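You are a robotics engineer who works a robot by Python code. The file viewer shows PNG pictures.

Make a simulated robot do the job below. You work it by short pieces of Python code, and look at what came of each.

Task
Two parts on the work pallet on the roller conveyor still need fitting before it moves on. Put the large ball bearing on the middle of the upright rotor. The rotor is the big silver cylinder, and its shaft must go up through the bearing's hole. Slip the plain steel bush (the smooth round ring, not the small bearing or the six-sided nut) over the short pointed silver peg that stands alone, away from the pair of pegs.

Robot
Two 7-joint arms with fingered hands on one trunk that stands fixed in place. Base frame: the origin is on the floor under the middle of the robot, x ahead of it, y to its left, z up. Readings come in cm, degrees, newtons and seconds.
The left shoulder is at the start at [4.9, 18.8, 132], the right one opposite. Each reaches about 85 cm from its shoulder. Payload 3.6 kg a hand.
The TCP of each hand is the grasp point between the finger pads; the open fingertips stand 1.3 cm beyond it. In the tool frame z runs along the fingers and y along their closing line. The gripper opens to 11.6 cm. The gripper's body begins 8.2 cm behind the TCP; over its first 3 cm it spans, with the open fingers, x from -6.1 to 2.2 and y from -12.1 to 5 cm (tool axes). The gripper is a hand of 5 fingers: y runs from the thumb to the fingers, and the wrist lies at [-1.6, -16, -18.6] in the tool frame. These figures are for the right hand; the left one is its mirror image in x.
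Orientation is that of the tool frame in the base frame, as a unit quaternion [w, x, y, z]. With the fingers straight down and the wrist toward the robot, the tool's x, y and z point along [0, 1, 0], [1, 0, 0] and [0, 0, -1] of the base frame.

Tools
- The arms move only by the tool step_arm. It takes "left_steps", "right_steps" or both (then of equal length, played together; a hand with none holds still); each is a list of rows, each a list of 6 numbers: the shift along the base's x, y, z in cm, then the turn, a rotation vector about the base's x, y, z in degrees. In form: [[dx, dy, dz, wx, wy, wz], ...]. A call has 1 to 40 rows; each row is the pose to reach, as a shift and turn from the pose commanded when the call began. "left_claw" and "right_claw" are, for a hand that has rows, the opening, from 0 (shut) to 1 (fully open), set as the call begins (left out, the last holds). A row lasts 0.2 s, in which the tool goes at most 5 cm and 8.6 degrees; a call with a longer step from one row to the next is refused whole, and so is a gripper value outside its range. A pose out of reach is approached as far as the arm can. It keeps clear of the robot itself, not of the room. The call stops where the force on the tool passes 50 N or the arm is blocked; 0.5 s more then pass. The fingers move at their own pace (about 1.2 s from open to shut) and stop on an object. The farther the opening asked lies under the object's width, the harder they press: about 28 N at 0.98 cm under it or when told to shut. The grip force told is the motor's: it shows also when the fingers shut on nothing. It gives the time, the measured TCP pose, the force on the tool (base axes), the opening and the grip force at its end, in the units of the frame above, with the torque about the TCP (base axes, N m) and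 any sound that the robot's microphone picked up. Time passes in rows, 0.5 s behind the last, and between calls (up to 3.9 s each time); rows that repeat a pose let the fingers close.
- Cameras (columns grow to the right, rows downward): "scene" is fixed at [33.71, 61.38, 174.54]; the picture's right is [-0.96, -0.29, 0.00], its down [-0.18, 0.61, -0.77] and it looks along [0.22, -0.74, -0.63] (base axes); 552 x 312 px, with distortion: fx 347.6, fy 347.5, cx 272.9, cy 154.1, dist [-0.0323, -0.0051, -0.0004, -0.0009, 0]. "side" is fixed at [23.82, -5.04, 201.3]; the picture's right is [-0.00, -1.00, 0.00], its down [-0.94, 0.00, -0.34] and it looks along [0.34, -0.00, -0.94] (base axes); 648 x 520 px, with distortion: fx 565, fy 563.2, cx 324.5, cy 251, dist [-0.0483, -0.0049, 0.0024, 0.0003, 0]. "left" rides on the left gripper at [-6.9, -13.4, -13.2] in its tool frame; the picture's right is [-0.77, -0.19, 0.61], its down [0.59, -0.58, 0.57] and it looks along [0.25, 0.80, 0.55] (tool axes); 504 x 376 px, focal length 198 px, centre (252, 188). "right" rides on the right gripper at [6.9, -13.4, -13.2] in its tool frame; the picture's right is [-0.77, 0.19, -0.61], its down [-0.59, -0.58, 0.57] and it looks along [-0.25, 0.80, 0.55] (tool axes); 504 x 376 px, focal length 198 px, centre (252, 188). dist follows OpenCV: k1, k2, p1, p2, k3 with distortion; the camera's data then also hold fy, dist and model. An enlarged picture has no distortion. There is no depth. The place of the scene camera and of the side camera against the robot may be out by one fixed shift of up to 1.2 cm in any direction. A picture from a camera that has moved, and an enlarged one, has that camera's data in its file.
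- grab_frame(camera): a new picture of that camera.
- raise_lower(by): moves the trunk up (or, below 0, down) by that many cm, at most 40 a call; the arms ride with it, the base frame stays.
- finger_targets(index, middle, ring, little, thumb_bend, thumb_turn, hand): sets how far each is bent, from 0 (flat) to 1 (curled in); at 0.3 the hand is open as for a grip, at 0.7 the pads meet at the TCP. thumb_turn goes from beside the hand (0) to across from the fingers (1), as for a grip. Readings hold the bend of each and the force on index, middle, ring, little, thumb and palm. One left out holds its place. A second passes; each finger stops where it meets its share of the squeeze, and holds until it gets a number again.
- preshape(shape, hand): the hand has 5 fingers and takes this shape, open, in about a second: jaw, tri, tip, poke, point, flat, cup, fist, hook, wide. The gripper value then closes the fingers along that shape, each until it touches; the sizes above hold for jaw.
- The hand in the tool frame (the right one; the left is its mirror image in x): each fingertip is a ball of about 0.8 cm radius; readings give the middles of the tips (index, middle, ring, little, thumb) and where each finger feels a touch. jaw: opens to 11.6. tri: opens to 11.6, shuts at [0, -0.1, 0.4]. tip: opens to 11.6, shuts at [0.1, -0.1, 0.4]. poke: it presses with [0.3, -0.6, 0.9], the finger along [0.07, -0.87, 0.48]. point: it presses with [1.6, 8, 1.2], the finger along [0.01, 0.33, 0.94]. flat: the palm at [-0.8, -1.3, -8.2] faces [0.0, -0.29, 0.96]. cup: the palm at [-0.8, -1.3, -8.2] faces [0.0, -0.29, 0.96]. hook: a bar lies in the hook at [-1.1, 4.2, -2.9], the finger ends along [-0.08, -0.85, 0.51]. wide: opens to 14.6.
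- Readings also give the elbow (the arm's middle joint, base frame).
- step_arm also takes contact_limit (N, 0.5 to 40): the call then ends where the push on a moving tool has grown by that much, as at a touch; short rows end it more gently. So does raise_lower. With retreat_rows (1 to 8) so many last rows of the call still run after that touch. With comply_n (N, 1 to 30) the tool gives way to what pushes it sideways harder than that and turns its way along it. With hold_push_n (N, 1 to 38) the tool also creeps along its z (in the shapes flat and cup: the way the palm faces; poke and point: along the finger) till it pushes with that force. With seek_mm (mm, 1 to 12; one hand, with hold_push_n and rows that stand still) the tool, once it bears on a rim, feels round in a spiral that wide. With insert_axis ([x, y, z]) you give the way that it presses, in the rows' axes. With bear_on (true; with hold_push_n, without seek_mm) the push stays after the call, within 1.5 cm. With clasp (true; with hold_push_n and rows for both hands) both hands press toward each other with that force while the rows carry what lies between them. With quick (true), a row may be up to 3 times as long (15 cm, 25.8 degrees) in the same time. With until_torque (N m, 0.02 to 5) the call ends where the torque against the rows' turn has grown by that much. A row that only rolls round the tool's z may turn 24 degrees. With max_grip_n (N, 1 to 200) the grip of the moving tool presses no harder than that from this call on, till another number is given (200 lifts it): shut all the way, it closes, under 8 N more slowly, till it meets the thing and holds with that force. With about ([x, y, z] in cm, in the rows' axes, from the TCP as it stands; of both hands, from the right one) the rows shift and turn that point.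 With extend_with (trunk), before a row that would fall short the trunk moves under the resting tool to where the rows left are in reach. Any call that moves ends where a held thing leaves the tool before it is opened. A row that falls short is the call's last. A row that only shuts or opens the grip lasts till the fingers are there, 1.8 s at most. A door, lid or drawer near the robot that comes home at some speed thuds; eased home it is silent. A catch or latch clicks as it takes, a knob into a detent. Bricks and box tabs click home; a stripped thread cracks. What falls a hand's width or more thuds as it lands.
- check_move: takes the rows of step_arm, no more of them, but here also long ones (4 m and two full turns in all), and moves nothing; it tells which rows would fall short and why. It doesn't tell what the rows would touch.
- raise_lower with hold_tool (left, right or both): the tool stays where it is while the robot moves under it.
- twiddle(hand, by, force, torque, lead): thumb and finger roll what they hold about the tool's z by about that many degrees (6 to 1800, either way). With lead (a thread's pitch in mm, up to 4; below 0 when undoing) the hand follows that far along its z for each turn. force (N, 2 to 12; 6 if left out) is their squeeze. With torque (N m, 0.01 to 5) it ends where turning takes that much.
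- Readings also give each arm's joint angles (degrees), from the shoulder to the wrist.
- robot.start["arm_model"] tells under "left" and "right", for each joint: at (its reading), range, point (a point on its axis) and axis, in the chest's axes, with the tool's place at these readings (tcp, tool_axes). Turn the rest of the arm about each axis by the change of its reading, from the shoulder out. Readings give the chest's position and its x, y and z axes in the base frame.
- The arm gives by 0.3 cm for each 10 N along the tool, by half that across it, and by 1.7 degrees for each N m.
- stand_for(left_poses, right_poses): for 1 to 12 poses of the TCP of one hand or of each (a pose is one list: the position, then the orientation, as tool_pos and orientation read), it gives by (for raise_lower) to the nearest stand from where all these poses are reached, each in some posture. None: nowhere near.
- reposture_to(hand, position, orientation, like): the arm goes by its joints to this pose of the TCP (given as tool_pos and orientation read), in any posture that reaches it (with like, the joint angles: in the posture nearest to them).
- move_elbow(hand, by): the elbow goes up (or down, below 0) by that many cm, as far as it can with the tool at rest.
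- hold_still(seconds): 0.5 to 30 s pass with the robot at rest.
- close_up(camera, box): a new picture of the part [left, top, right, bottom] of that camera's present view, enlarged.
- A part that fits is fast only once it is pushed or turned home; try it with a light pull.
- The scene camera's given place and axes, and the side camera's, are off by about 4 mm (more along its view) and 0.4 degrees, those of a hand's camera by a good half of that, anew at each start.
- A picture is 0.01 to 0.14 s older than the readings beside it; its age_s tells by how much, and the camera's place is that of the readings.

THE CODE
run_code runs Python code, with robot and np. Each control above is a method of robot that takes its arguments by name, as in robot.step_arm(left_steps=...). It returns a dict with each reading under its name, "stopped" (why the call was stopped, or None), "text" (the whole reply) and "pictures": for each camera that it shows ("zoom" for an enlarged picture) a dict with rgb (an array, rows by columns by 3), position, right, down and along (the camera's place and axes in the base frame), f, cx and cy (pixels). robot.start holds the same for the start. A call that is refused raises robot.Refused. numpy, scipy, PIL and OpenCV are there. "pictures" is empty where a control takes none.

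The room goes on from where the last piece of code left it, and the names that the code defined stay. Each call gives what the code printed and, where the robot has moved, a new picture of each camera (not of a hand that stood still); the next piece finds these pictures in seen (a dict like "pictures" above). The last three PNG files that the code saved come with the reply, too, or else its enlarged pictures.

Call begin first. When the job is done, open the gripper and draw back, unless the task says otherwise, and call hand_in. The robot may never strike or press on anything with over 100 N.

Request:
begin()

```text
The code runs in /workdir/runs/start0.
time_s: 0.0
left_tool_pos: [53.44, 18.86, 136.32]
left_orientation: [0.0, 0.708, 0.707, -0.001]
left_force: [-0.2, -0.7, -0.1]
left_ft_torque: [-0.03, 0.0, 0.03]
left_gripper_width: 11.61
left_grasp_force: 0.0
left_shape: jaw
left_bend: [0.3, 0.3, 0.3, 0.3, 0.3, 0.98]
left_finger forces: [0.1, 0.0, 0.1, 0.0, 0.0, 0.1]
left_fingertips: [[-0.9, 6.63, 0.49], [1.03, 6.63, 0.52], [2.77, 6.71, 0.02], [4.36, 6.68, -2.04], [-0.02, -6.67, 0.39]]
left_joint angles: [74.3, 54.9, -15.3, 108.5, 57.1, -111.7, 43.8]
left_elbow: [29.93, 37.51, 132.69]
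right_tool_pos: [49.59, -33.42, 137.94]
right_orientation: [0.0, 0.707, 0.707, 0.0]
right_force: [-0.3, -0.5, 0.5]
right_ft_torque: [0.0, -0.01, 0.01]
right_gripper_width: 11.59
right_grasp_force: 0.0
right_shape: jaw
right_bend: [0.3, 0.3, 0.3, 0.3, 0.3, 0.98]
right_finger forces: [0.0, 0.0, 0.0, 0.0, 0.1, 0.1]
right_fingertips: [[0.9, 6.6, 0.52], [-1.02, 6.62, 0.48], [-2.78, 6.61, 0.04], [-4.39, 6.66, -2.0], [0.04, -6.69, 0.41]]
right_joint angles: [62.6, 88.8, -14.1, 104.5, 82.6, -89.2, 31.6]
right_elbow: [15.48, -48.02, 137.9]
trunk travel left (down, up): [-50.0, 26.2]
chest position: [0.91, 0.06, 130.84]
chest axes: [[0.9995, -0.0002, -0.0303], [0.0002, 1.0, 0.0001], [0.0303, -0.0001, 0.9995]]
at 0 s; pictures: scene, right, left, side
```

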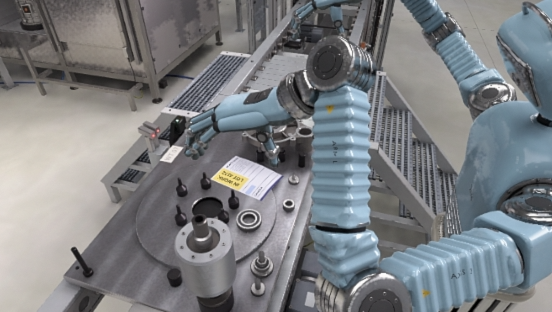

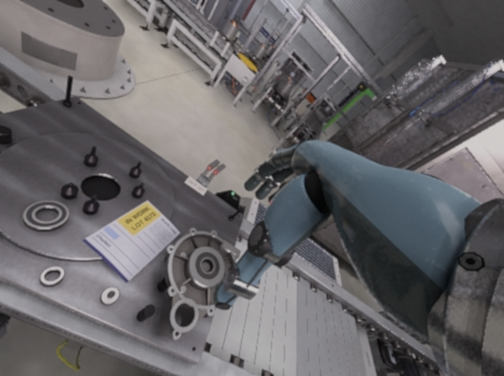

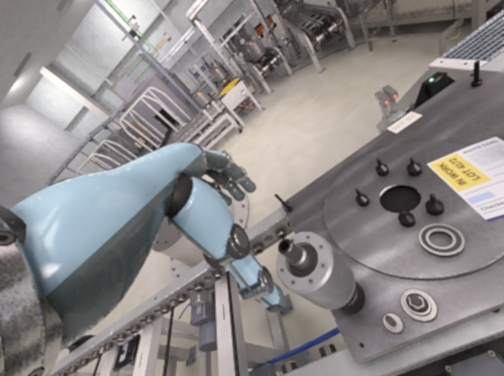

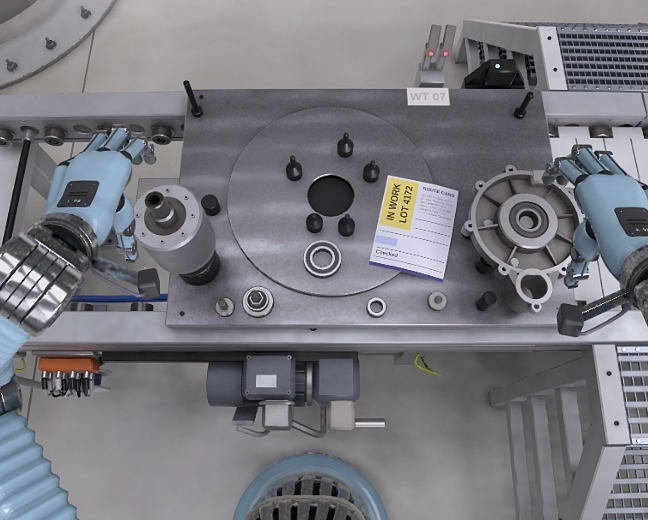

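```python
print(robot.start.keys())
for k,v in robot.start['pictures'].items():
    print(k,{a:(b if a!='rgb' else b.shape) for a,b in v.items()})
print(robot.start['arm_model'])
z1=robot.close_up(camera='side',box=[120,160,300,340])
z2=robot.close_up(camera='side',box=[280,220,460,340])
z3=robot.close_up(camera='scene',box=[150,150,330,312])
print(z1.keys())
print({a:(b if a!='rgb' else b.shape) for a,b in z1['pictures']['zoom'].items()})
```

```text
dict_keys(['stopped', 'text', 'time_s', 'left_tool_pos', 'left_orientation', 'left_force', 'left_ft_torque', 'left_gripper_width', 'left_grasp_force', 'left_shape', 'left_bend', 'left_finger forces', 'left_fingertips', 'left_joint angles', 'left_elbow', 'right_tool_pos', 'right_orientation', 'right_force', 'right_ft_torque', 'right_gripper_width', 'right_grasp_force', 'right_shape', 'right_bend', 'right_finger forces', 'right_fingertips', 'right_joint angles', 'right_elbow', 'trunk travel left (down, up)', 'chest position', 'chest axes', 'pictures', 'arm_model'])
scene {'position': array([ 33.71,  61.38, 174.54]), 'right': array([-0.9574, -0.2888,  0.    ]), 'down': array([-0.183 ,  0.6069, -0.7735]), 'along': array([ 0.2233, -0.7405, -0.6339]), 'f': 347.6, 'cx': 272.9, 'cy': 154.1, 'fy': 347.5, 'dist': array([-0.0323, -0.0051, -0.0004, -0.0009,  0.    ]), 'model': 'radial', 'age_s': 0.086, 'rgb': (312, 552, 3)}
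right {'position': array([ 36.15, -26.58, 151.04]), 'right': array([ 0.1866, -0.7691,  0.6112]), 'down': array([-0.5767, -0.5895, -0.5657]), 'along': array([ 0.7954, -0.2469, -0.5535]), 'f': 197.6, 'cx': 252.0, 'cy': 188.0, 'age_s': 0.026, 'rgb': (376, 504, 3)}
left {'position': array([ 40.2,  12. , 149.3]), 'right': array([-0.1872, -0.7693, -0.6108]), 'down': array([-0.5775,  0.5892, -0.5651]), 'along': array([ 0.7947,  0.2469, -0.5545]), 'f': 197.6, 'cx': 252.0, 'cy': 188.0, 'age_s': 0.051, 'rgb': (376, 504, 3)}
side {'position': array([ 23.82,  -5.04, 201.3 ]), 'right': array([-0.0028, -1.    ,  0.    ]), 'down': array([-0.9421,  0.0026, -0.3353]), 'along': array([ 3.353e-01, -9.000e-04, -9.421e-01]), 'f': 565.0, 'cx': 324.5, 'cy': 251.0, 'fy': 563.2, 'dist': array([-0.0483, -0.0049,  0.0024,  0.0003,  0.    ]), 'model': 'radial', 'age_s': 0.073, 'rgb': (520, 648, 3)}
{'left': {'at': [74.3, 54.95, -15.3, 108.51, 57.13, -111.65, 43.8], 'range': [[-66.0, 170.0], [-23.0, 147.0], [-147.0, 147.0], [2.0, 144.0], [-164.0, 164.0], [-115.0, 115.0], [-172.0, 172.0]], 'point': [[1.96, 12.47, 0.01], [3.9, 18.84, 1.41], [11.02, 24.91, 1.19], [28.86, 37.72, 2.97], [32.76, 33.17, 10.55], [35.76, 20.58, 25.25], [39.95, 20.58, 21.69]], 'axis': [[0.0001, -0.9554, -0.2954], [0.2703, -0.2844, 0.9198], [-0.7611, -0.6482, 0.0233], [0.4974, -0.6063, -0.6205], [-0.1532, 0.6426, -0.7507], [-0.4473, -0.7225, -0.5272], [-0.7625, 0.0, 0.647]], 'slides': [False, False, False, False, False, False, False], 'tcp': [52.31, 18.96, 7.1], 'tool_axes': [[-0.0007, 1.0, -0.0008], [0.9996, 0.0007, 0.0294], [0.0294, -0.0008, -0.9996]]}, 'right': {'at': [62.57, 88.76, -14.12, 104.45, 82.55, -89.16, 31.6], 'range': [[-66.0, 170.0], [-23.0, 147.0], [-147.0, 147.0], [2.0, 144.0], [-164.0, 164.0], [-115.0, 115.0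], [-172.0, 172.0]], 'point': [[1.96, -12.44, 0.01], [3.75, -18.92, 1.05], [6.37, -27.81, 2.37], [14.4, -47.68, 7.49], [20.84, -45.31, 14.3], [31.83, -35.05, 26.84], [36.03, -35.04, 23.29]], 'axis': [[-0.0001, -0.9553, 0.2956], [-0.4605, -0.2624, -0.848], [0.2805, -0.9494, 0.1414], [-0.7044, -0.1035, 0.7022], [0.5613, 0.5242, 0.6404], [0.3394, -0.8516, 0.3995], [0.7629, 0.0008, -0.6465]], 'slides': [False, False, False, False, False, False, False], 'tcp': [48.4, -33.41, 8.7], 'tool_axes': [[-0.0008, 1.0, 0.0003], [0.9996, 0.0008, 0.0301], [0.0301, 0.0003, -0.9996]]}}
dict_keys(['stopped', 'text', '2.85 times; it has an f, cx and cy of its own', 'pictures'])
{'position': array([ 23.82,  -5.04, 201.3 ]), 'right': array([-0.0028, -1.    ,  0.    ]), 'down': array([-0.9421,  0.0026, -0.3353]), 'along': array([ 3.353e-01, -9.000e-04, -9.421e-01]), 'f': 1612.9, 'cx': 653.4, 'cy': 263.4, 'age_s': 0.073, 'rgb': (520, 648, 3)}
at 0 s; pictures: 002_zoom.png, 003_zoom.png, 004_zoom.png
```

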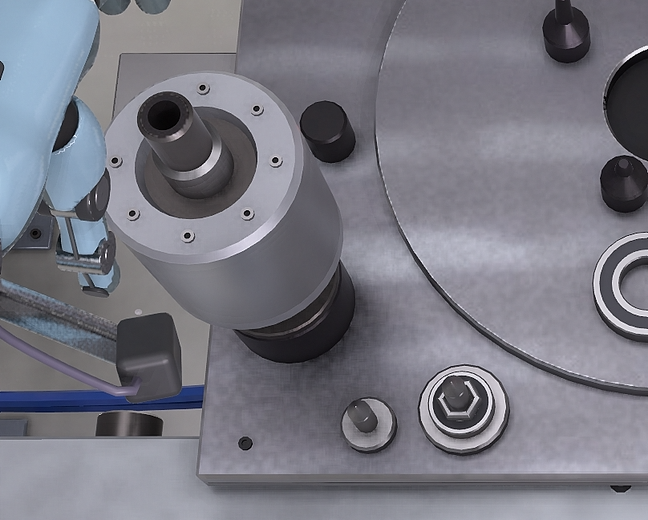

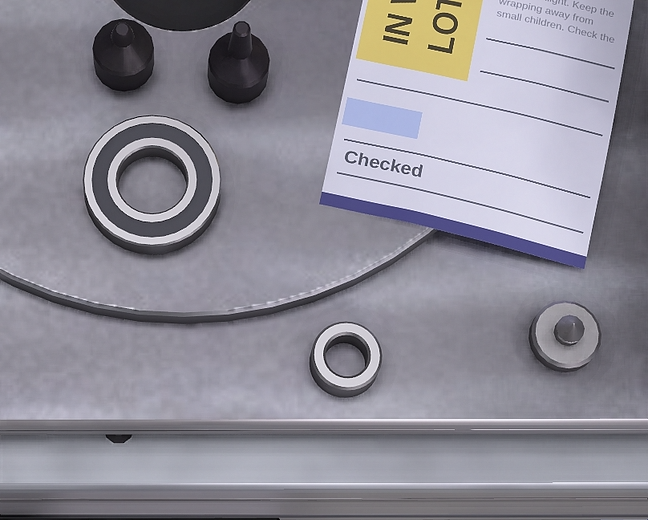

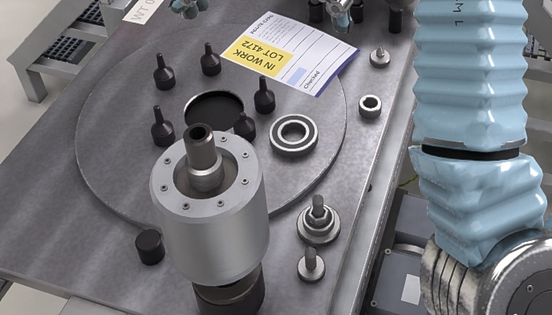

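```python
import cv2
from PIL import Image
from scipy.spatial.transform import Rotation as Rot
def ray(p,u,v):
    f=p['f']; fy=p.get('fy',f)
    x=(u-p['cx'])/f; y=(v-p['cy'])/fy
    if 'dist' in p:
        K=np.array([[f,0,p['cx']],[0,fy,p['cy']],[0,0,1]])
        x,y=cv2.undistortPoints(np.array([[[u,v]]],float),K,np.array(p['dist']))[0,0]
    d=np.array(p['along'])+x*np.array(p['right'])+y*np.array(p['down'])
    return np.array(p['position'],float),d/np.linalg.norm(d)
def proj(p,X):
    X=np.atleast_2d(X)-np.array(p['position'])
    c=np.stack([X@p['right'],X@p['down'],X@p['along']],1)
    f=p['f']; fy=p.get('fy',f)
    K=np.array([[f,0,p['cx']],[0,fy,p['cy']],[0,0,1]])
    return cv2.projectPoints(c,np.zeros(3),np.zeros(3),K,np.array(p.get('dist',np.zeros(5))))[0][:,0]
def tri(obs):
    A=np.zeros((3,3));b=np.zeros(3);rs=[]
    for p,u,v in obs:
        o,d=ray(p,u,v);M=np.eye(3)-np.outer(d,d);A+=M;b+=M@o;rs.append((o,M))
    X=np.linalg.solve(A,b)
    return X,[round(float(np.linalg.norm(M@(X-o))),2) for o,M in rs]
def onz(p,u,v,z):
    o,d=ray(p,u,v);return o+d*(z-o[2])/d[2]
def zoom(cam,box):
    return robot.close_up(camera=cam,box=box)['pictures']['zoom']
def save(p,name):
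    Image.fromarray(np.asarray(p['rgb'] if isinstance(p,dict) else p).astype(np.uint8)).save(name)
S0=robot.start['pictures']
A1=zoom('side',[290,230,398,320])
A2=zoom('side',[355,260,463,340])
A3=zoom('side',[115,170,223,256])
```

```text
at 0 s; pictures: 005_zoom.png, 006_zoom.png, 007_zoom.png
```

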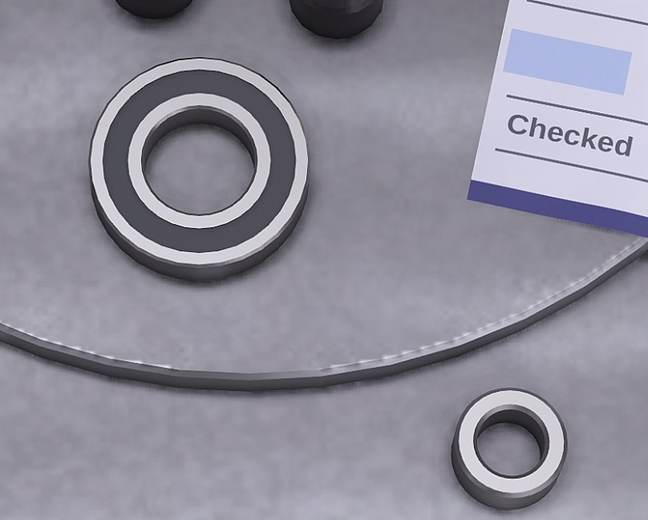

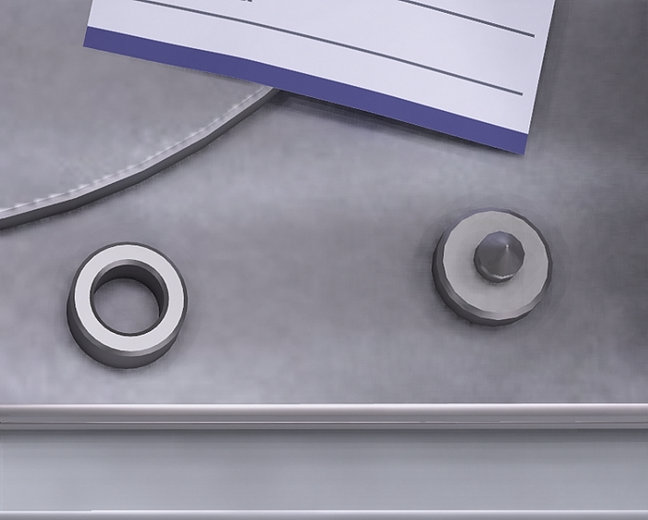

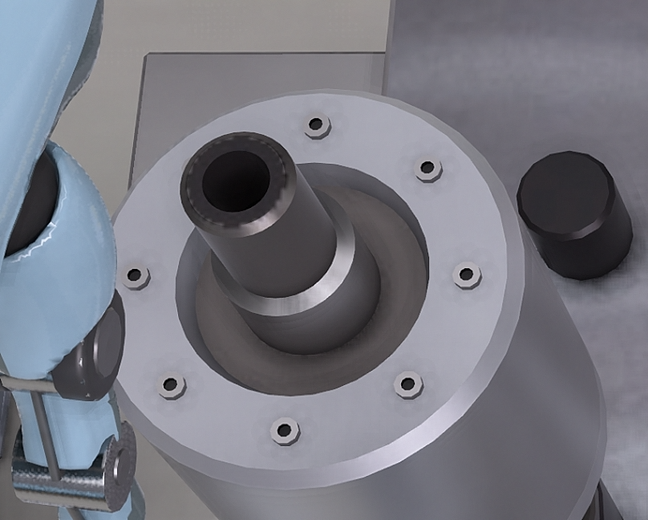

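```python
B1=zoom('scene',[222,170,314,232])
B2=zoom('scene',[160,205,252,262])
B3=zoom('right',[10,190,140,320])
```

```text
at 0 s; pictures: 008_zoom.png, 009_zoom.png, 010_zoom.png
```

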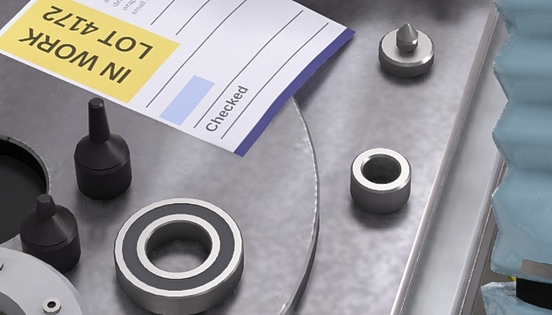

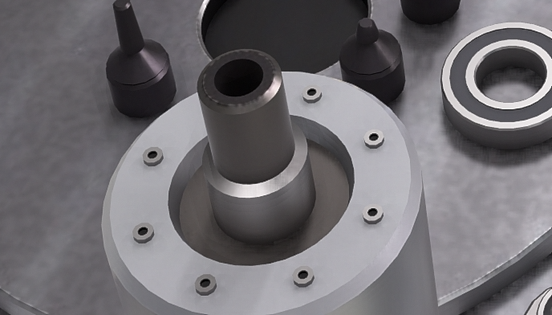

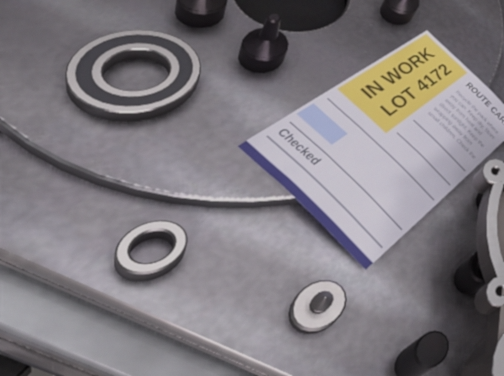

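```python
C1=zoom('left',[265,215,385,320])
C2=zoom('left',[385,205,504,340])
for n,o in dict(bear=[(A1,199.5,160.5),(B1,178,246),(B3,133,69),(S0['left'],441,238)],
   bush=[(A2,128,297),(B1,381,167),(B3,151,247)],
   tip=[(A2,507,245),(B1,407,23),(B3,324,293)],
   pbase=[(A2,495,262),(B1,406,46),(B3,319,305)],
   shaft=[(A3,236,180),(B2,239,76),(S0['left'],286,245)]).items():
    print(n,tri(o),tri(o[:2]),tri([o[0],o[2]]))
```

```text
bear (array([61.4581338 , -4.03229257, 90.7372872 ]), [0.7, 0.16, 0.36, 0.54]) (array([61.72882176, -4.69819623, 90.03276972]), [0.17, 0.17]) (array([60.58985743, -4.65468932, 92.96942273]), [0.31, 0.31])
bush (array([ 51.40177623, -15.22006091,  89.63917604]), [0.45, 0.19, 0.31]) (array([ 51.60259773, -15.69219819,  88.92319171]), [0.17, 0.17]) (array([ 50.8335122 , -15.39271348,  92.18904641]), [0.13, 0.13])
tip (array([ 52.89172627, -27.58987501,  91.17195443]), [0.69, 0.29, 0.55]) (array([ 53.10564966, -28.51987259,  90.03199699]), [0.17, 0.17]) (array([ 51.34322929, -27.00878445,  97.24962501]), [0.03, 0.03])
pbase (array([ 52.86020274, -27.78108884,  88.70115794]), [0.59, 0.21, 0.44]) (array([ 53.09582561, -28.53689353,  87.78018747]), [0.17, 0.17]) (array([ 51.57150336, -27.28109816,  93.87060267]), [0.12, 0.12])
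shaft (array([ 61.25919384,  21.92365818, 120.27716164]), [0.19, 0.13, 0.12]) (array([ 61.32036072,  21.84348663, 120.1896629 ]), [0.14, 0.14]) (array([ 61.86982246,  22.24774457, 119.3640762 ]), [0.1, 0.1])
at 0 s; pictures: 011_zoom.png, 012_zoom.png
```

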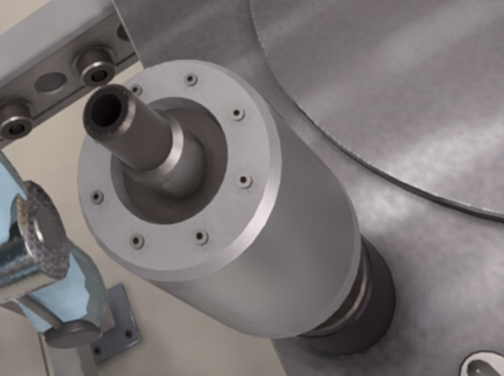

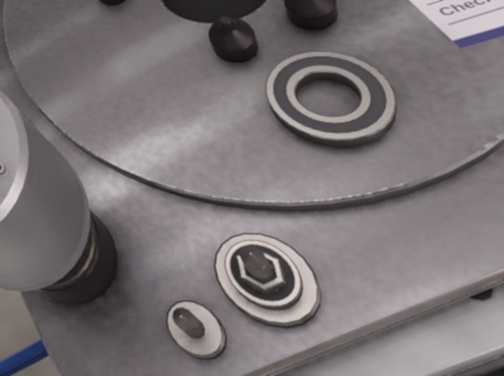

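```python
R0=np.array([[0,1,0],[1,0,0],[0,0,-1]],float).T
def Rz(a): return Rot.from_euler('z',a,degrees=True).as_matrix()
def q_of(R):
    q=Rot.from_matrix(R).as_quat(); return [float(q[3]),float(q[0]),float(q[1]),float(q[2])]
def R_of(q): return Rot.from_quat([q[1],q[2],q[3],q[0]]).as_matrix()
last=dict(robot.start)
def upd(r):
    for k,v in r.items():
        if k!='pictures': last[k]=v
    return r
def pose(h): return np.array(last[h+'_tool_pos'],float),R_of(last[h+'_orientation'])
def rows_to(h,p,R=None,step=3.0,astep=6.0,hold=1):
    p0,Rc=pose(h)
    d=np.array(p,float)-p0
    w=np.zeros(3) if R is None else Rot.from_matrix(R@Rc.T).as_rotvec(degrees=True)
    n=int(max(1,np.ceil(np.linalg.norm(d)/step),np.ceil(np.linalg.norm(w)/astep)))
    rows=[list(map(float,np.r_[d,w]*(i+1)/n)) for i in range(n)]
    return rows+[rows[-1]]*hold
def brief(h,r=None):
    r=r or last
    p,R=pose(h)
    print(h,'t',r.get('time_s'),'pos',p,'rot',np.round(Rot.from_matrix(R@R0.T).as_rotvec(degrees=True),1),'F',last[h+'_force'],'T',last[h+'_ft_torque'],'w',last[h+'_gripper_width'],'g',last[h+'_grasp_force'],'ff',last[h+'_finger forces'],'stop',r.get('stopped'))
def go(h,p,R=None,step=3.0,astep=6.0,hold=1,claw=None,**kw):
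    a={h+'_steps':rows_to(h,p,R,step,astep,hold)}
    if claw is not None: a[h+'_claw']=claw
    r=upd(robot.step_arm(**a,**kw)); brief(h,r); return r
def claw(h,c,n=2,**kw):
    r=upd(robot.step_arm(**{h+'_steps':[[0]*6]*n,h+'_claw':c},**kw)); brief(h,r); return r
for yaw in (0,-30,-45,-60,-75):
    print('left',yaw,robot.stand_for(left_poses=[[61.4,-4.3,90.5]+q_of(Rz(yaw)@R0),[61.3,22,127]+q_of(Rz(yaw)@R0),[61.3,22,114]+q_of(Rz(yaw)@R0)])['text'])
for yaw in (0,30,60,90):
    print('right',yaw,robot.stand_for(right_poses=[[51.4,-15.2,89]+q_of(Rz(yaw)@R0),[52.9,-27.7,90]+q_of(Rz(yaw)@R0)])['text'])
r=upd(robot.preshape(shape='tri',hand='right')); print(r['text'])
for c in (0.8,0.65,0.5,0.35,0.2):
    r=claw('right',c); print(c,r['right_fingertips'],r['right_bend'])
```

```text
left 0 by: -10.0
left -30 by: -10.0
left -45 by: -10.0
left -60 by: -10.0
left -75 by: None
right 0 by: 0.0
right 30 by: 0.0
right 60 by: -10.0
right 90 by: -30.0
time_s: 0.9
left_tool_pos: [53.44, 18.87, 136.32]
left_orientation: [0.0, 0.708, 0.707, -0.001]
left_force: [-0.1, -0.8, 0.9]
left_ft_torque: [0.0, -0.01, 0.05]
left_gripper_width: 11.61
left_grasp_force: 0.1
left_shape: jaw
left_bend: [0.3, 0.3, 0.3, 0.3, 0.3, 0.98]
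left_finger forces: [0.0, 0.0, 0.0, 0.0, 0.0, 0.0]
left_fingertips: [[-0.9, 6.63, 0.49], [1.03, 6.63, 0.52], [2.77, 6.71, 0.02], [4.36, 6.68, -2.04], [-0.02, -6.67, 0.39]]
left_joint angles: [74.3, 54.9, -15.3, 108.5, 57.1, -111.7, 43.8]
left_elbow: [29.93, 37.51, 132.69]
right_tool_pos: [49.59, -33.41, 137.94]
right_orientation: [0.0, 0.707, 0.707, 0.0]
right_force: [-0.8, 0.1, 0.5]
right_ft_torque: [-0.03, 0.0, 0.03]
right_gripper_width: 10.67
right_grasp_force: 0.1
right_shape: tri
right_bend: [0.3, 0.3, 0.93, 0.92, 0.36, 0.98]
right_finger forces: [0.0, 0.0, 0.0, 0.0, 0.0, 0.0]
right_fingertips: [[1.01, 6.67, 0.5], [-1.02, 6.62, 0.48], [-2.76, -2.51, -4.77], [-3.81, -2.78, -5.11], [0.04, -6.69, 0.41]]
right_joint angles: [62.6, 88.8, -14.1, 104.5, 82.5, -89.2, 31.6]
right_elbow: [15.66, -47.59, 137.69]
trunk travel left (down, up): [-50.0, 26.2]
chest position: [0.91, 0.07, 130.84]
chest axes: [[0.9995, 0.0001, -0.0303], [-0.0001, 1.0, 0.0001], [0.0303, -0.0001, 0.9995]]
right t 2.6 pos [ 49.6  -33.41 137.94] rot [0. 0. 0.] F [-0.7, 0.3, 0.1] T [-0.03, 0.01, -0.03] w 9.46 g 0.0 ff [0.1, 0.0, 0.0, 0.1, 0.0, 0.1] stop None
0.8 [[0.86, 5.42, 0.56], [-0.92, 5.38, 0.52], [-2.48, -2.71, -5.15], [-3.68, -2.92, -5.99], [-0.01, -5.69, 0.48]] [0.38, 0.38, 0.95, 0.96, 0.38, 0.98]
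right t 3.6 pos [ 49.6  -33.41 137.94] rot [0. 0. 0.] F [0.3, -0.3, -0.1] T [-0.01, -0.03, 0.04] w 7.71 g 0.0 ff [0.0, 0.0, 0.0, 0.1, 0.0, 0.0] stop None
0.65 [[1.0, 4.67, 0.56], [-0.96, 4.71, 0.54], [-2.48, -2.71, -5.15], [-3.68, -2.92, -5.99], [-0.02, -4.62, 0.45]] [0.44, 0.44, 0.95, 0.96, 0.44, 0.99]
right t 4.8 pos [ 49.6  -33.41 137.94] rot [0. 0. 0.] F [-0.9, -0.1, -0.4] T [0.02, 0.0, -0.02] w 5.88 g 0.1 ff [0.0, 0.1, 0.0, 0.1, 0.0, 0.1] stop None
0.5 [[0.89, 3.69, 0.44], [-0.9, 3.69, 0.51], [-2.62, -2.58, -5.15], [-3.73, -2.9, -5.99], [-0.04, -3.76, 0.43]] [0.5, 0.5, 0.95, 0.96, 0.5, 1.0]
right t 6.5 pos [ 49.6  -33.41 137.94] rot [0. 0. 0.] F [-0.8, -0.1, 0.6] T [-0.01, -0.03, 0.01] w 4.16 g 0.0 ff [0.0, 0.1, 0.0, 0.1, 0.0, 0.0] stop None
0.35 [[0.84, 2.75, 0.45], [-0.96, 2.81, 0.52], [-2.57, -2.62, -5.08], [-3.73, -2.9, -5.99], [0.0, -2.87, 0.48]] [0.56, 0.56, 0.95, 0.96, 0.55, 1.0]
right t 7.5 pos [ 49.6  -33.41 137.94] rot [0. 0. 0.] F [-1.0, -1.0, -0.6] T [0.01, 0.04, 0.02] w 2.32 g 0.0 ff [0.0, 0.1, 0.0, 0.1, 0.1, 0.1] stop None
0.2 [[0.86, 2.05, 0.5], [-1.04, 2.0, 0.54], [-2.65, -2.68, -5.11], [-3.73, -2.9, -5.99], [0.05, -2.01, 0.53]] [0.61, 0.62, 0.95, 0.96, 0.61, 1.0]
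at 8 s; pictures: scene, right, side
```

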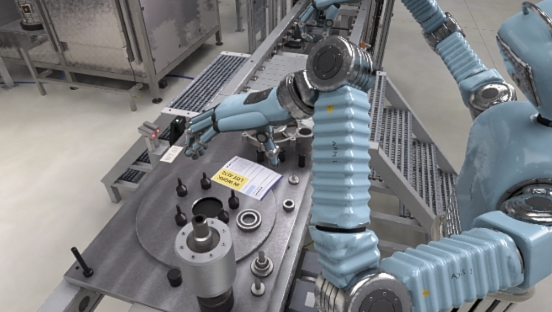

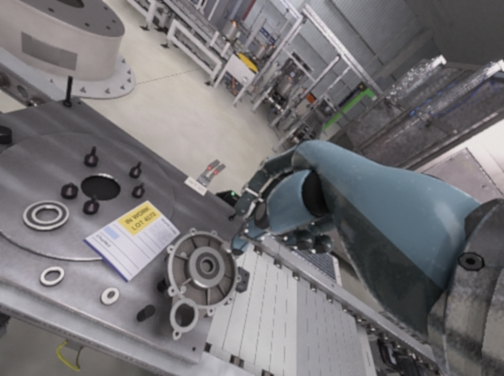

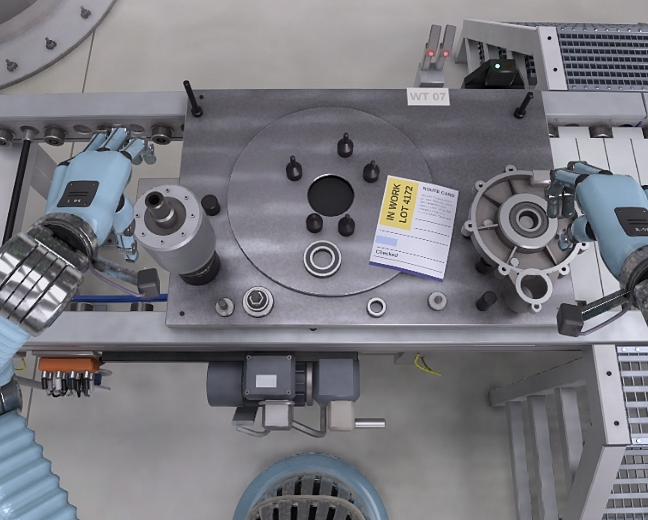

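```python
print('housing',tri([(S0['side'],526,218),(S0['right'],208,264)]))
print('blackpost',tri([(S0['side'],490,299),(S0['right'],149,309)]))
views={}
def snap(name,cam,X=None,half=42):
    """zoom round the projection of X"""
    p=robot.grab_frame(camera=cam)['pictures'][cam]
    if X is None: z=p
    else:
        u,v=proj(p,np.array(X,float))[0]
        H,W=p['rgb'].shape[:2]; hh=half*H/W
        l=float(np.clip(u-half,0,W-2*half)); t=float(np.clip(v-hh,0,H-2*hh))
        z=zoom(cam,[int(l),int(t),int(l+2*half),int(t+2*hh)])
    z['cam']=cam; z['pose']=pose(cam) if cam in('left','right') else None
    views[name]=z
    return z
r=go('right',[50,-26,112],R0,claw=0.55,hold=2)
snap('r1_bush','right',[51.4,-15.2,89.6]);snap('r1_peg','right',[52.9,-27.7,89.6]);snap('r1_bear','right',[61.4,-4.2,90.7])
```

```text
housing (array([ 66.6018541 , -44.22700102,  99.59840611]), [0.5, 0.5])
blackpost (array([ 49.27517681, -34.48969272, 104.37604688]), [0.08, 0.08])
right t 9.8 pos [ 50.27 -25.9  111.96] rot [0. 0. 0.] F [-0.6, 0.2, 0.9] T [0.01, 0.02, 0.01] w 6.45 g 0.0 ff [0.0, 0.0, 0.0, 0.0, 0.1, 0.1] stop None
at 10 s; pictures: scene, right, side, 031_zoom.png, 033_zoom.png, 035_zoom.png
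```

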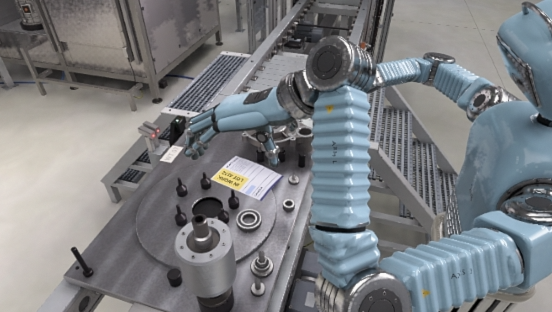

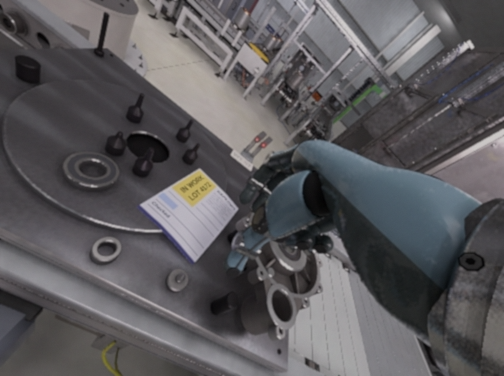

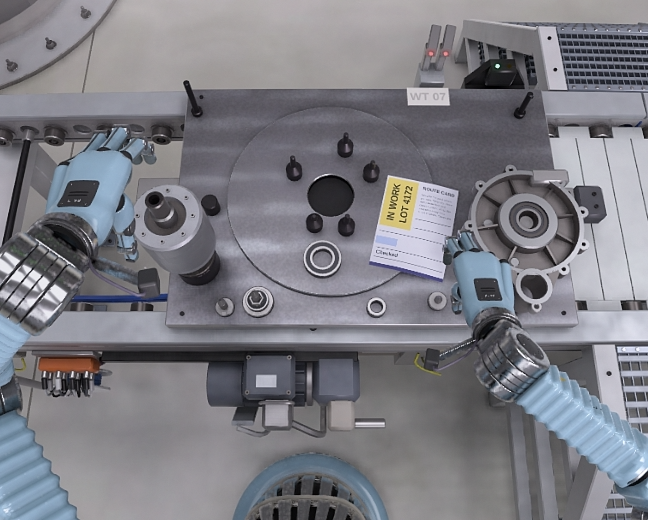

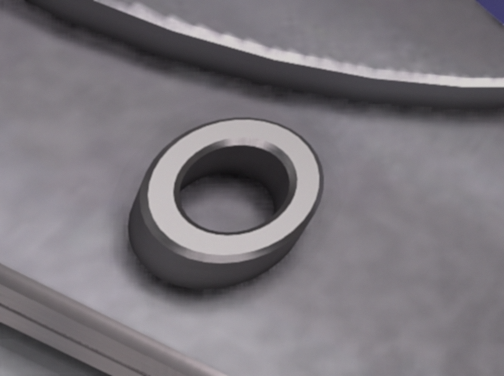

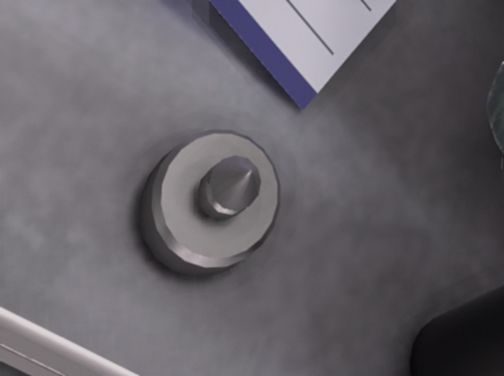

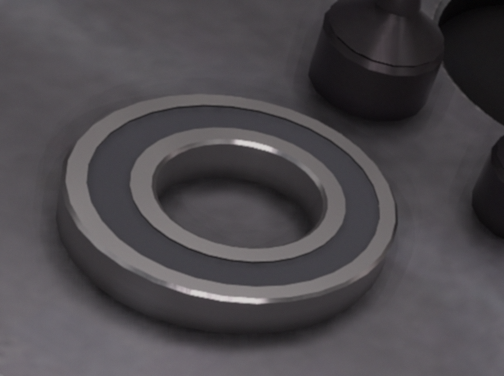

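```python
BUSH=np.array([51.4,-15.2,89.6]);PEG=np.array([52.9,-27.7,89.6]);BEAR=np.array([61.4,-4.2,90.7]);SHAFT=np.array([61.3,21.9,120.2])
def settle(h,s=0.5):
    r=upd(robot.hold_still(seconds=s)); brief(h,r); return r
settle('right')
print(views['r1_bush']['position'],views['r1_peg']['position'],views['r1_bear']['position'])
r=go('right',[54,-12,106],Rz(20)@R0,hold=3); settle('right')
snap('r2_bush','right',BUSH);snap('r2_peg','right',PEG);snap('r2_bear','right',BEAR)
```

```text
right t 10.3 pos [ 50.27 -25.93 111.96] rot [0. 0. 0.] F [-1.0, 1.1, -0.3] T [0.0, -0.01, -0.01] w 6.45 g 0.1 ff [0.0, 0.0, 0.1, 0.0, 0.0, 0.0] stop None
[ 36.65 -19.02 125.07] [ 36.65 -19.02 125.07] [ 36.65 -19.02 125.07]
right t 12.3 pos [ 53.73 -11.83 106.03] rot [-0.1  0.1 19.8] F [-0.1, 1.1, 0.1] T [0.02, 0.01, -0.01] w 6.45 g 0.0 ff [0.0, 0.1, 0.1, 0.0, 0.1, 0.1] stop None
right t 12.8 pos [ 53.75 -11.85 106.01] rot [-0.1  0.1 19.8] F [-0.9, -0.5, 0.8] T [0.02, -0.02, 0.0] w 6.45 g 0.0 ff [0.1, 0.1, 0.0, 0.0, 0.0, 0.0] stop None
at 13 s; pictures: scene, right, side, 041_zoom.png, 043_zoom.png, 045_zoom.png
```

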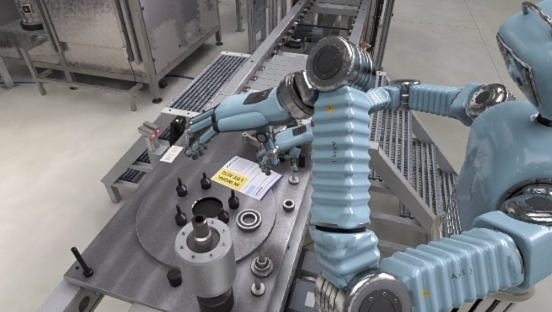

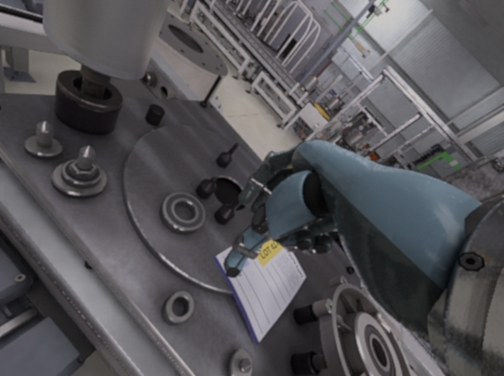

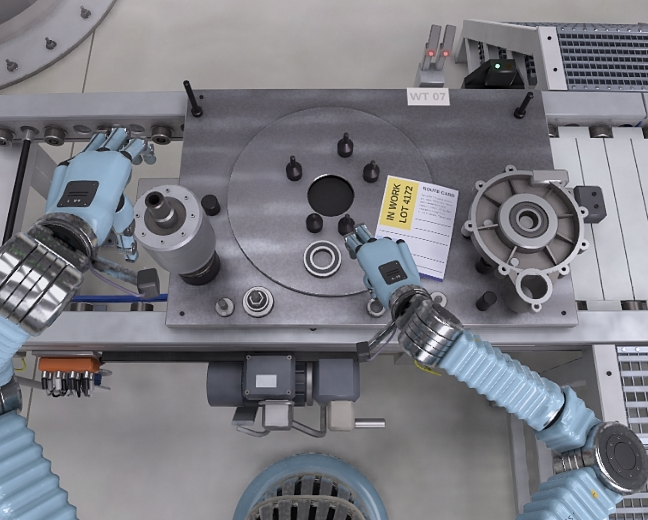

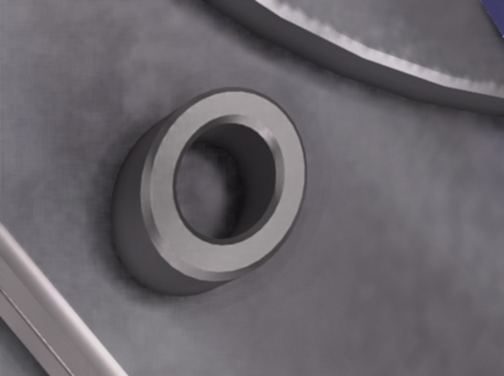

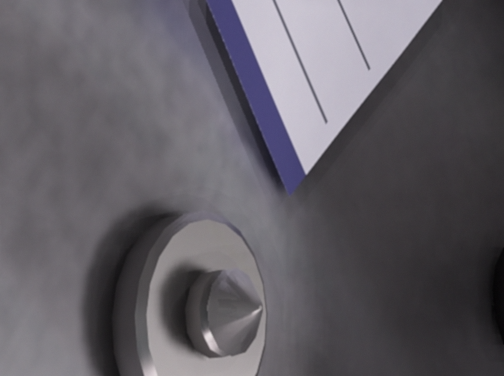

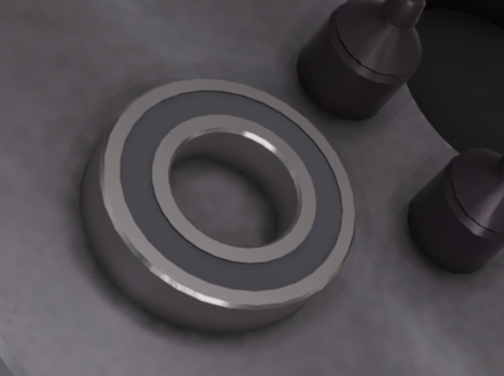

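```python
r=go('right',[46,-24,112],R0,hold=0)
r=go('right',[43,-40,112],Rz(10)@R0,hold=3); settle('right')
snap('r3_bush','right',BUSH);snap('r3_peg','right',PEG);snap('r3_bear','right',BEAR)
```

```text
right t 14.5 pos [ 46.01 -24.1  112.14] rot [ 0.4 -0.1  0.3] F [0.2, -0.5, 1.2] T [0.01, 0.08, -0.02] w 6.45 g 0.1 ff [0.0, 0.0, 0.0, 0.0, 0.0, 0.0] stop None
right t 16.6 pos [ 42.9  -40.13 111.78] rot [-0.2  0.1  9.8] F [0.5, -0.4, 0.0] T [0.01, -0.02, -0.02] w 6.45 g 0.0 ff [0.0, 0.0, 0.1, 0.1, 0.1, 0.0] stop None
right t 17.1 pos [ 42.91 -40.12 111.8 ] rot [-0.2  0.1  9.8] F [0.5, -0.6, -0.2] T [-0.03, 0.01, 0.0] w 6.45 g 0.1 ff [0.0, 0.0, 0.1, 0.1, 0.1, 0.0] stop None
at 17 s; pictures: scene, right, side, 051_zoom.png, 053_zoom.png, 055_zoom.png
```

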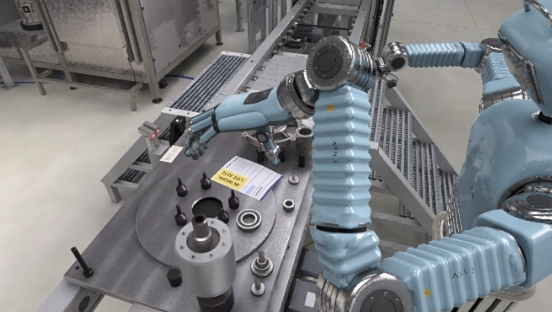

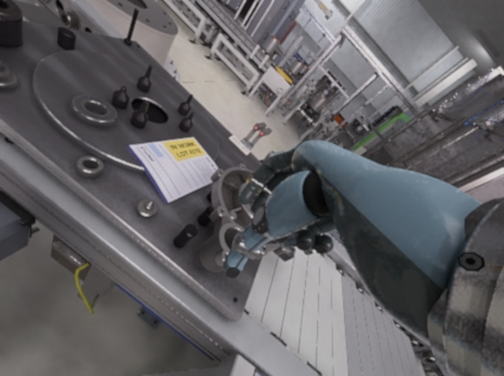

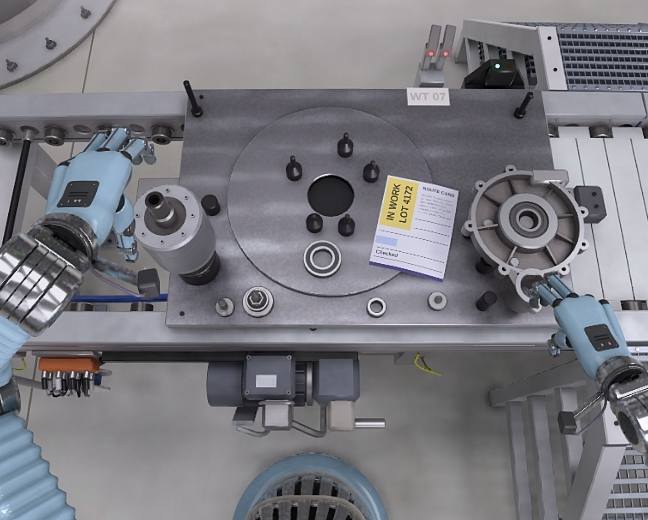

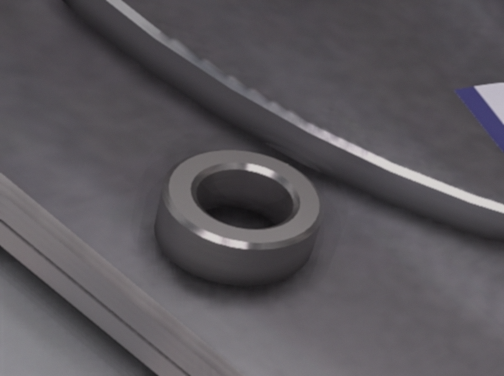

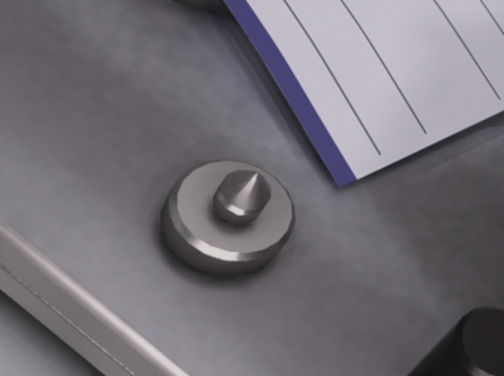

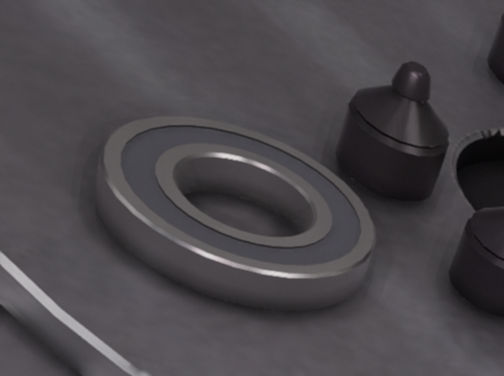

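```python
r=upd(robot.preshape(shape='tri',hand='left'))
r=go('left',[52,34,130],R0,hold=3,claw=0.9); settle('left')
snap('l1_shaft','left',SHAFT+[0,0,-4],half=50);snap('l1_bear','left',BEAR)
```

```text
left t 20.3 pos [ 52.1   34.06 130.14] rot [-0.1  0.1 -0.1] F [0.3, 0.0, -0.9] T [-0.03, 0.0, 0.01] w 10.49 g 0.0 ff [0.1, 0.0, 0.0, 0.0, 0.1, 0.0] stop None
left t 20.8 pos [ 52.1   34.02 130.14] rot [-0.1  0.1 -0.1] F [-0.6, 0.2, 0.3] T [-0.02, 0.0, -0.02] w 10.49 g 0.2 ff [0.0, 0.0, 0.0, 0.0, 0.0, 0.0] stop None
at 21 s; pictures: scene, left, side, 061_zoom.png, 063_zoom.png
```

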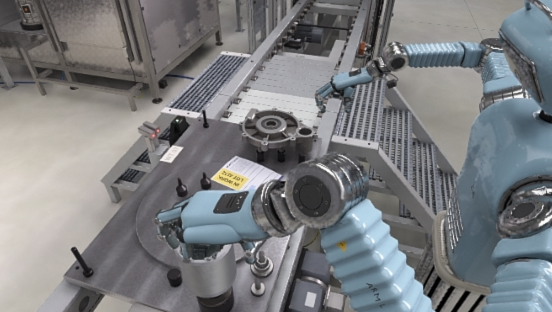

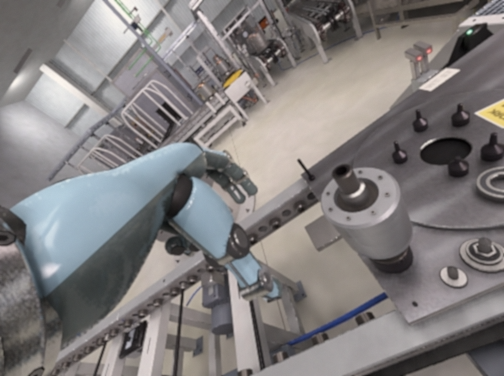

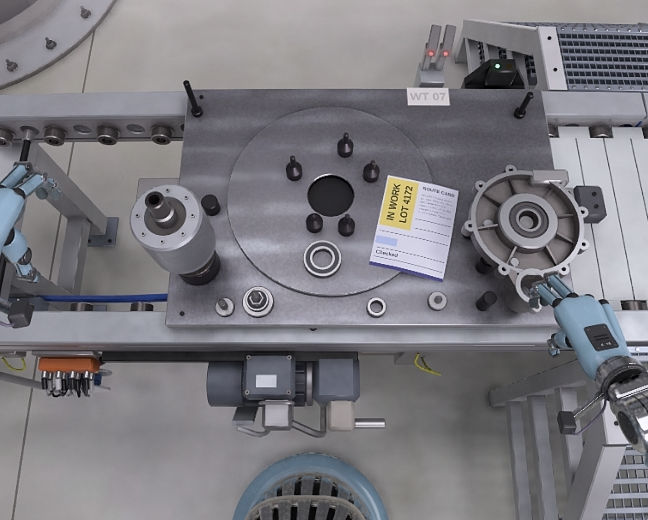

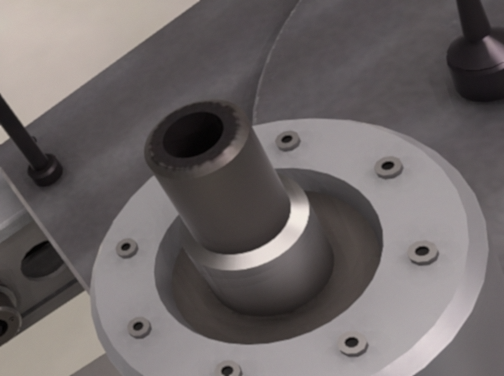

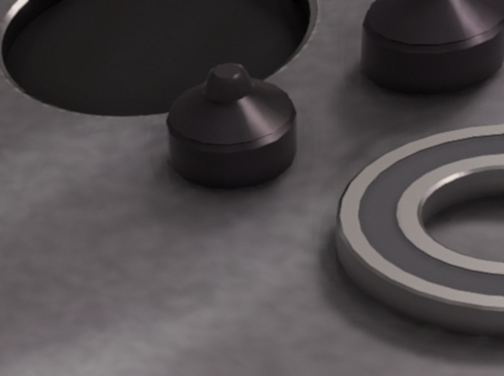

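```python
r=go('left',[62,25,131],Rz(-10)@R0,hold=3); settle('left')
snap('l2_shaft','left',SHAFT+[0,0,-4],half=55);snap('l2_bear','left',BEAR)
views['s_shaft']=zoom('side',[115,170,223,256]);views['s_shaft']['cam']='side'
```

```text
left t 22.5 pos [ 62.    25.05 130.69] rot [ 0.2  0.  -9.7] F [0.0, 0.3, 0.3] T [0.02, -0.03, 0.0] w 10.49 g 0.0 ff [0.1, 0.0, 0.1, 0.0, 0.0, 0.0] stop None
left t 23.0 pos [ 61.97  25.08 130.7 ] rot [ 0.2  0.  -9.7] F [-0.5, 0.3, 0.6] T [0.01, 0.01, -0.02] w 10.49 g 0.1 ff [0.0, 0.1, 0.0, 0.0, 0.0, 0.0] stop None
at 23 s; pictures: scene, left, side, 068_zoom.png, 070_zoom.png, 071_zoom.png
```

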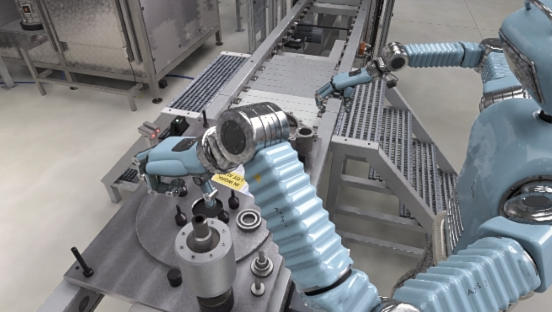

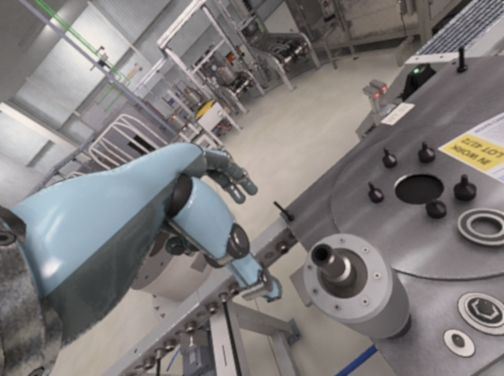

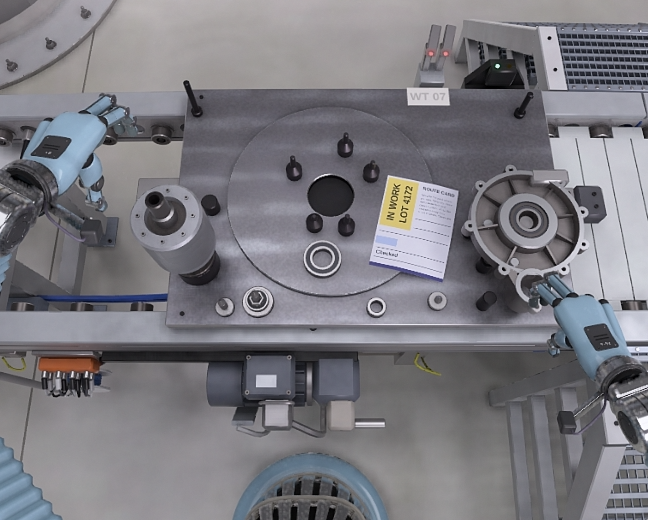

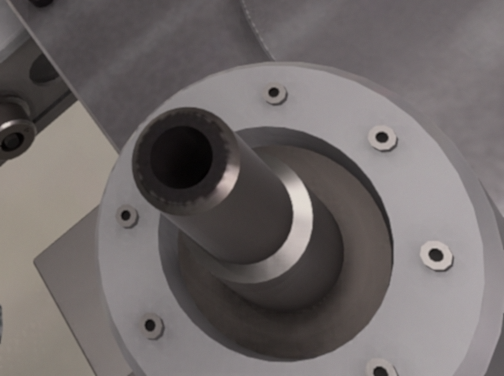

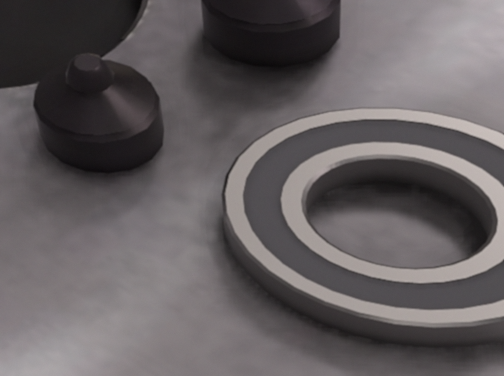

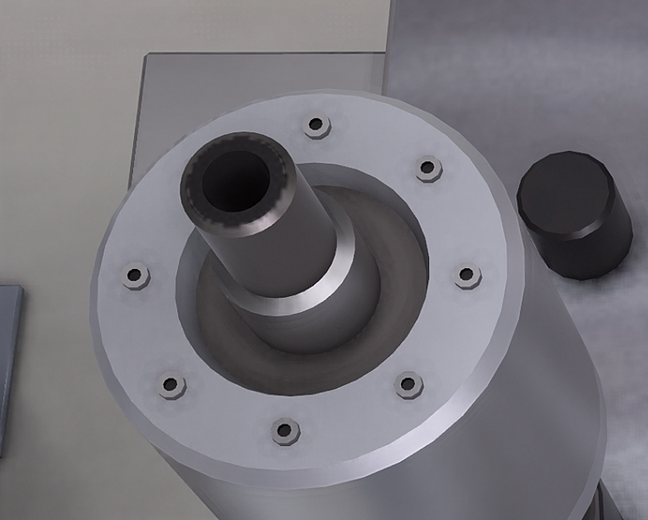

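```python
r=go('left',[56,2,130],Rz(-25)@R0,hold=0)
r=go('left',[56,2,107],Rz(-25)@R0,hold=3); settle('left')
print(last['left_elbow'],last['chest position'],last['left_joint angles'])
snap('l3_bear','left',BEAR);snap('l3_bush','left',BUSH)
```

```text
left t 25.1 pos [ 56.09   2.01 130.21] rot [  0.2   0.2 -25.2] F [0.0, -0.2, -0.5] T [-0.01, 0.01, -0.03] w 10.49 g 0.0 ff [0.1, 0.1, 0.1, 0.1, 0.0, 0.0] stop None
left t 27.4 pos [ 55.93   1.9  106.81] rot [ -0.2  -0.4 -25.2] F [0.2, 0.4, 0.7] T [0.02, -0.02, 0.01] w 10.49 g 0.0 ff [0.0, 0.1, 0.1, 0.1, 0.0, 0.1] stop None
left t 27.9 pos [ 55.94   1.92 106.83] rot [ -0.2  -0.4 -25.2] F [0.4, -0.7, 0.2] T [0.0, 0.02, -0.02] w 10.49 g 0.0 ff [0.0, 0.1, 0.0, 0.0, 0.0, 0.0] stop None
[27.72, 34.6, 117.71] [0.85, 0.0, 131.22] [49.5, 40.8, -43.4, 110.5, 35.4, -69.8, 40.5]
at 28 s; pictures: scene, left, side, 077_zoom.png, 079_zoom.png
```

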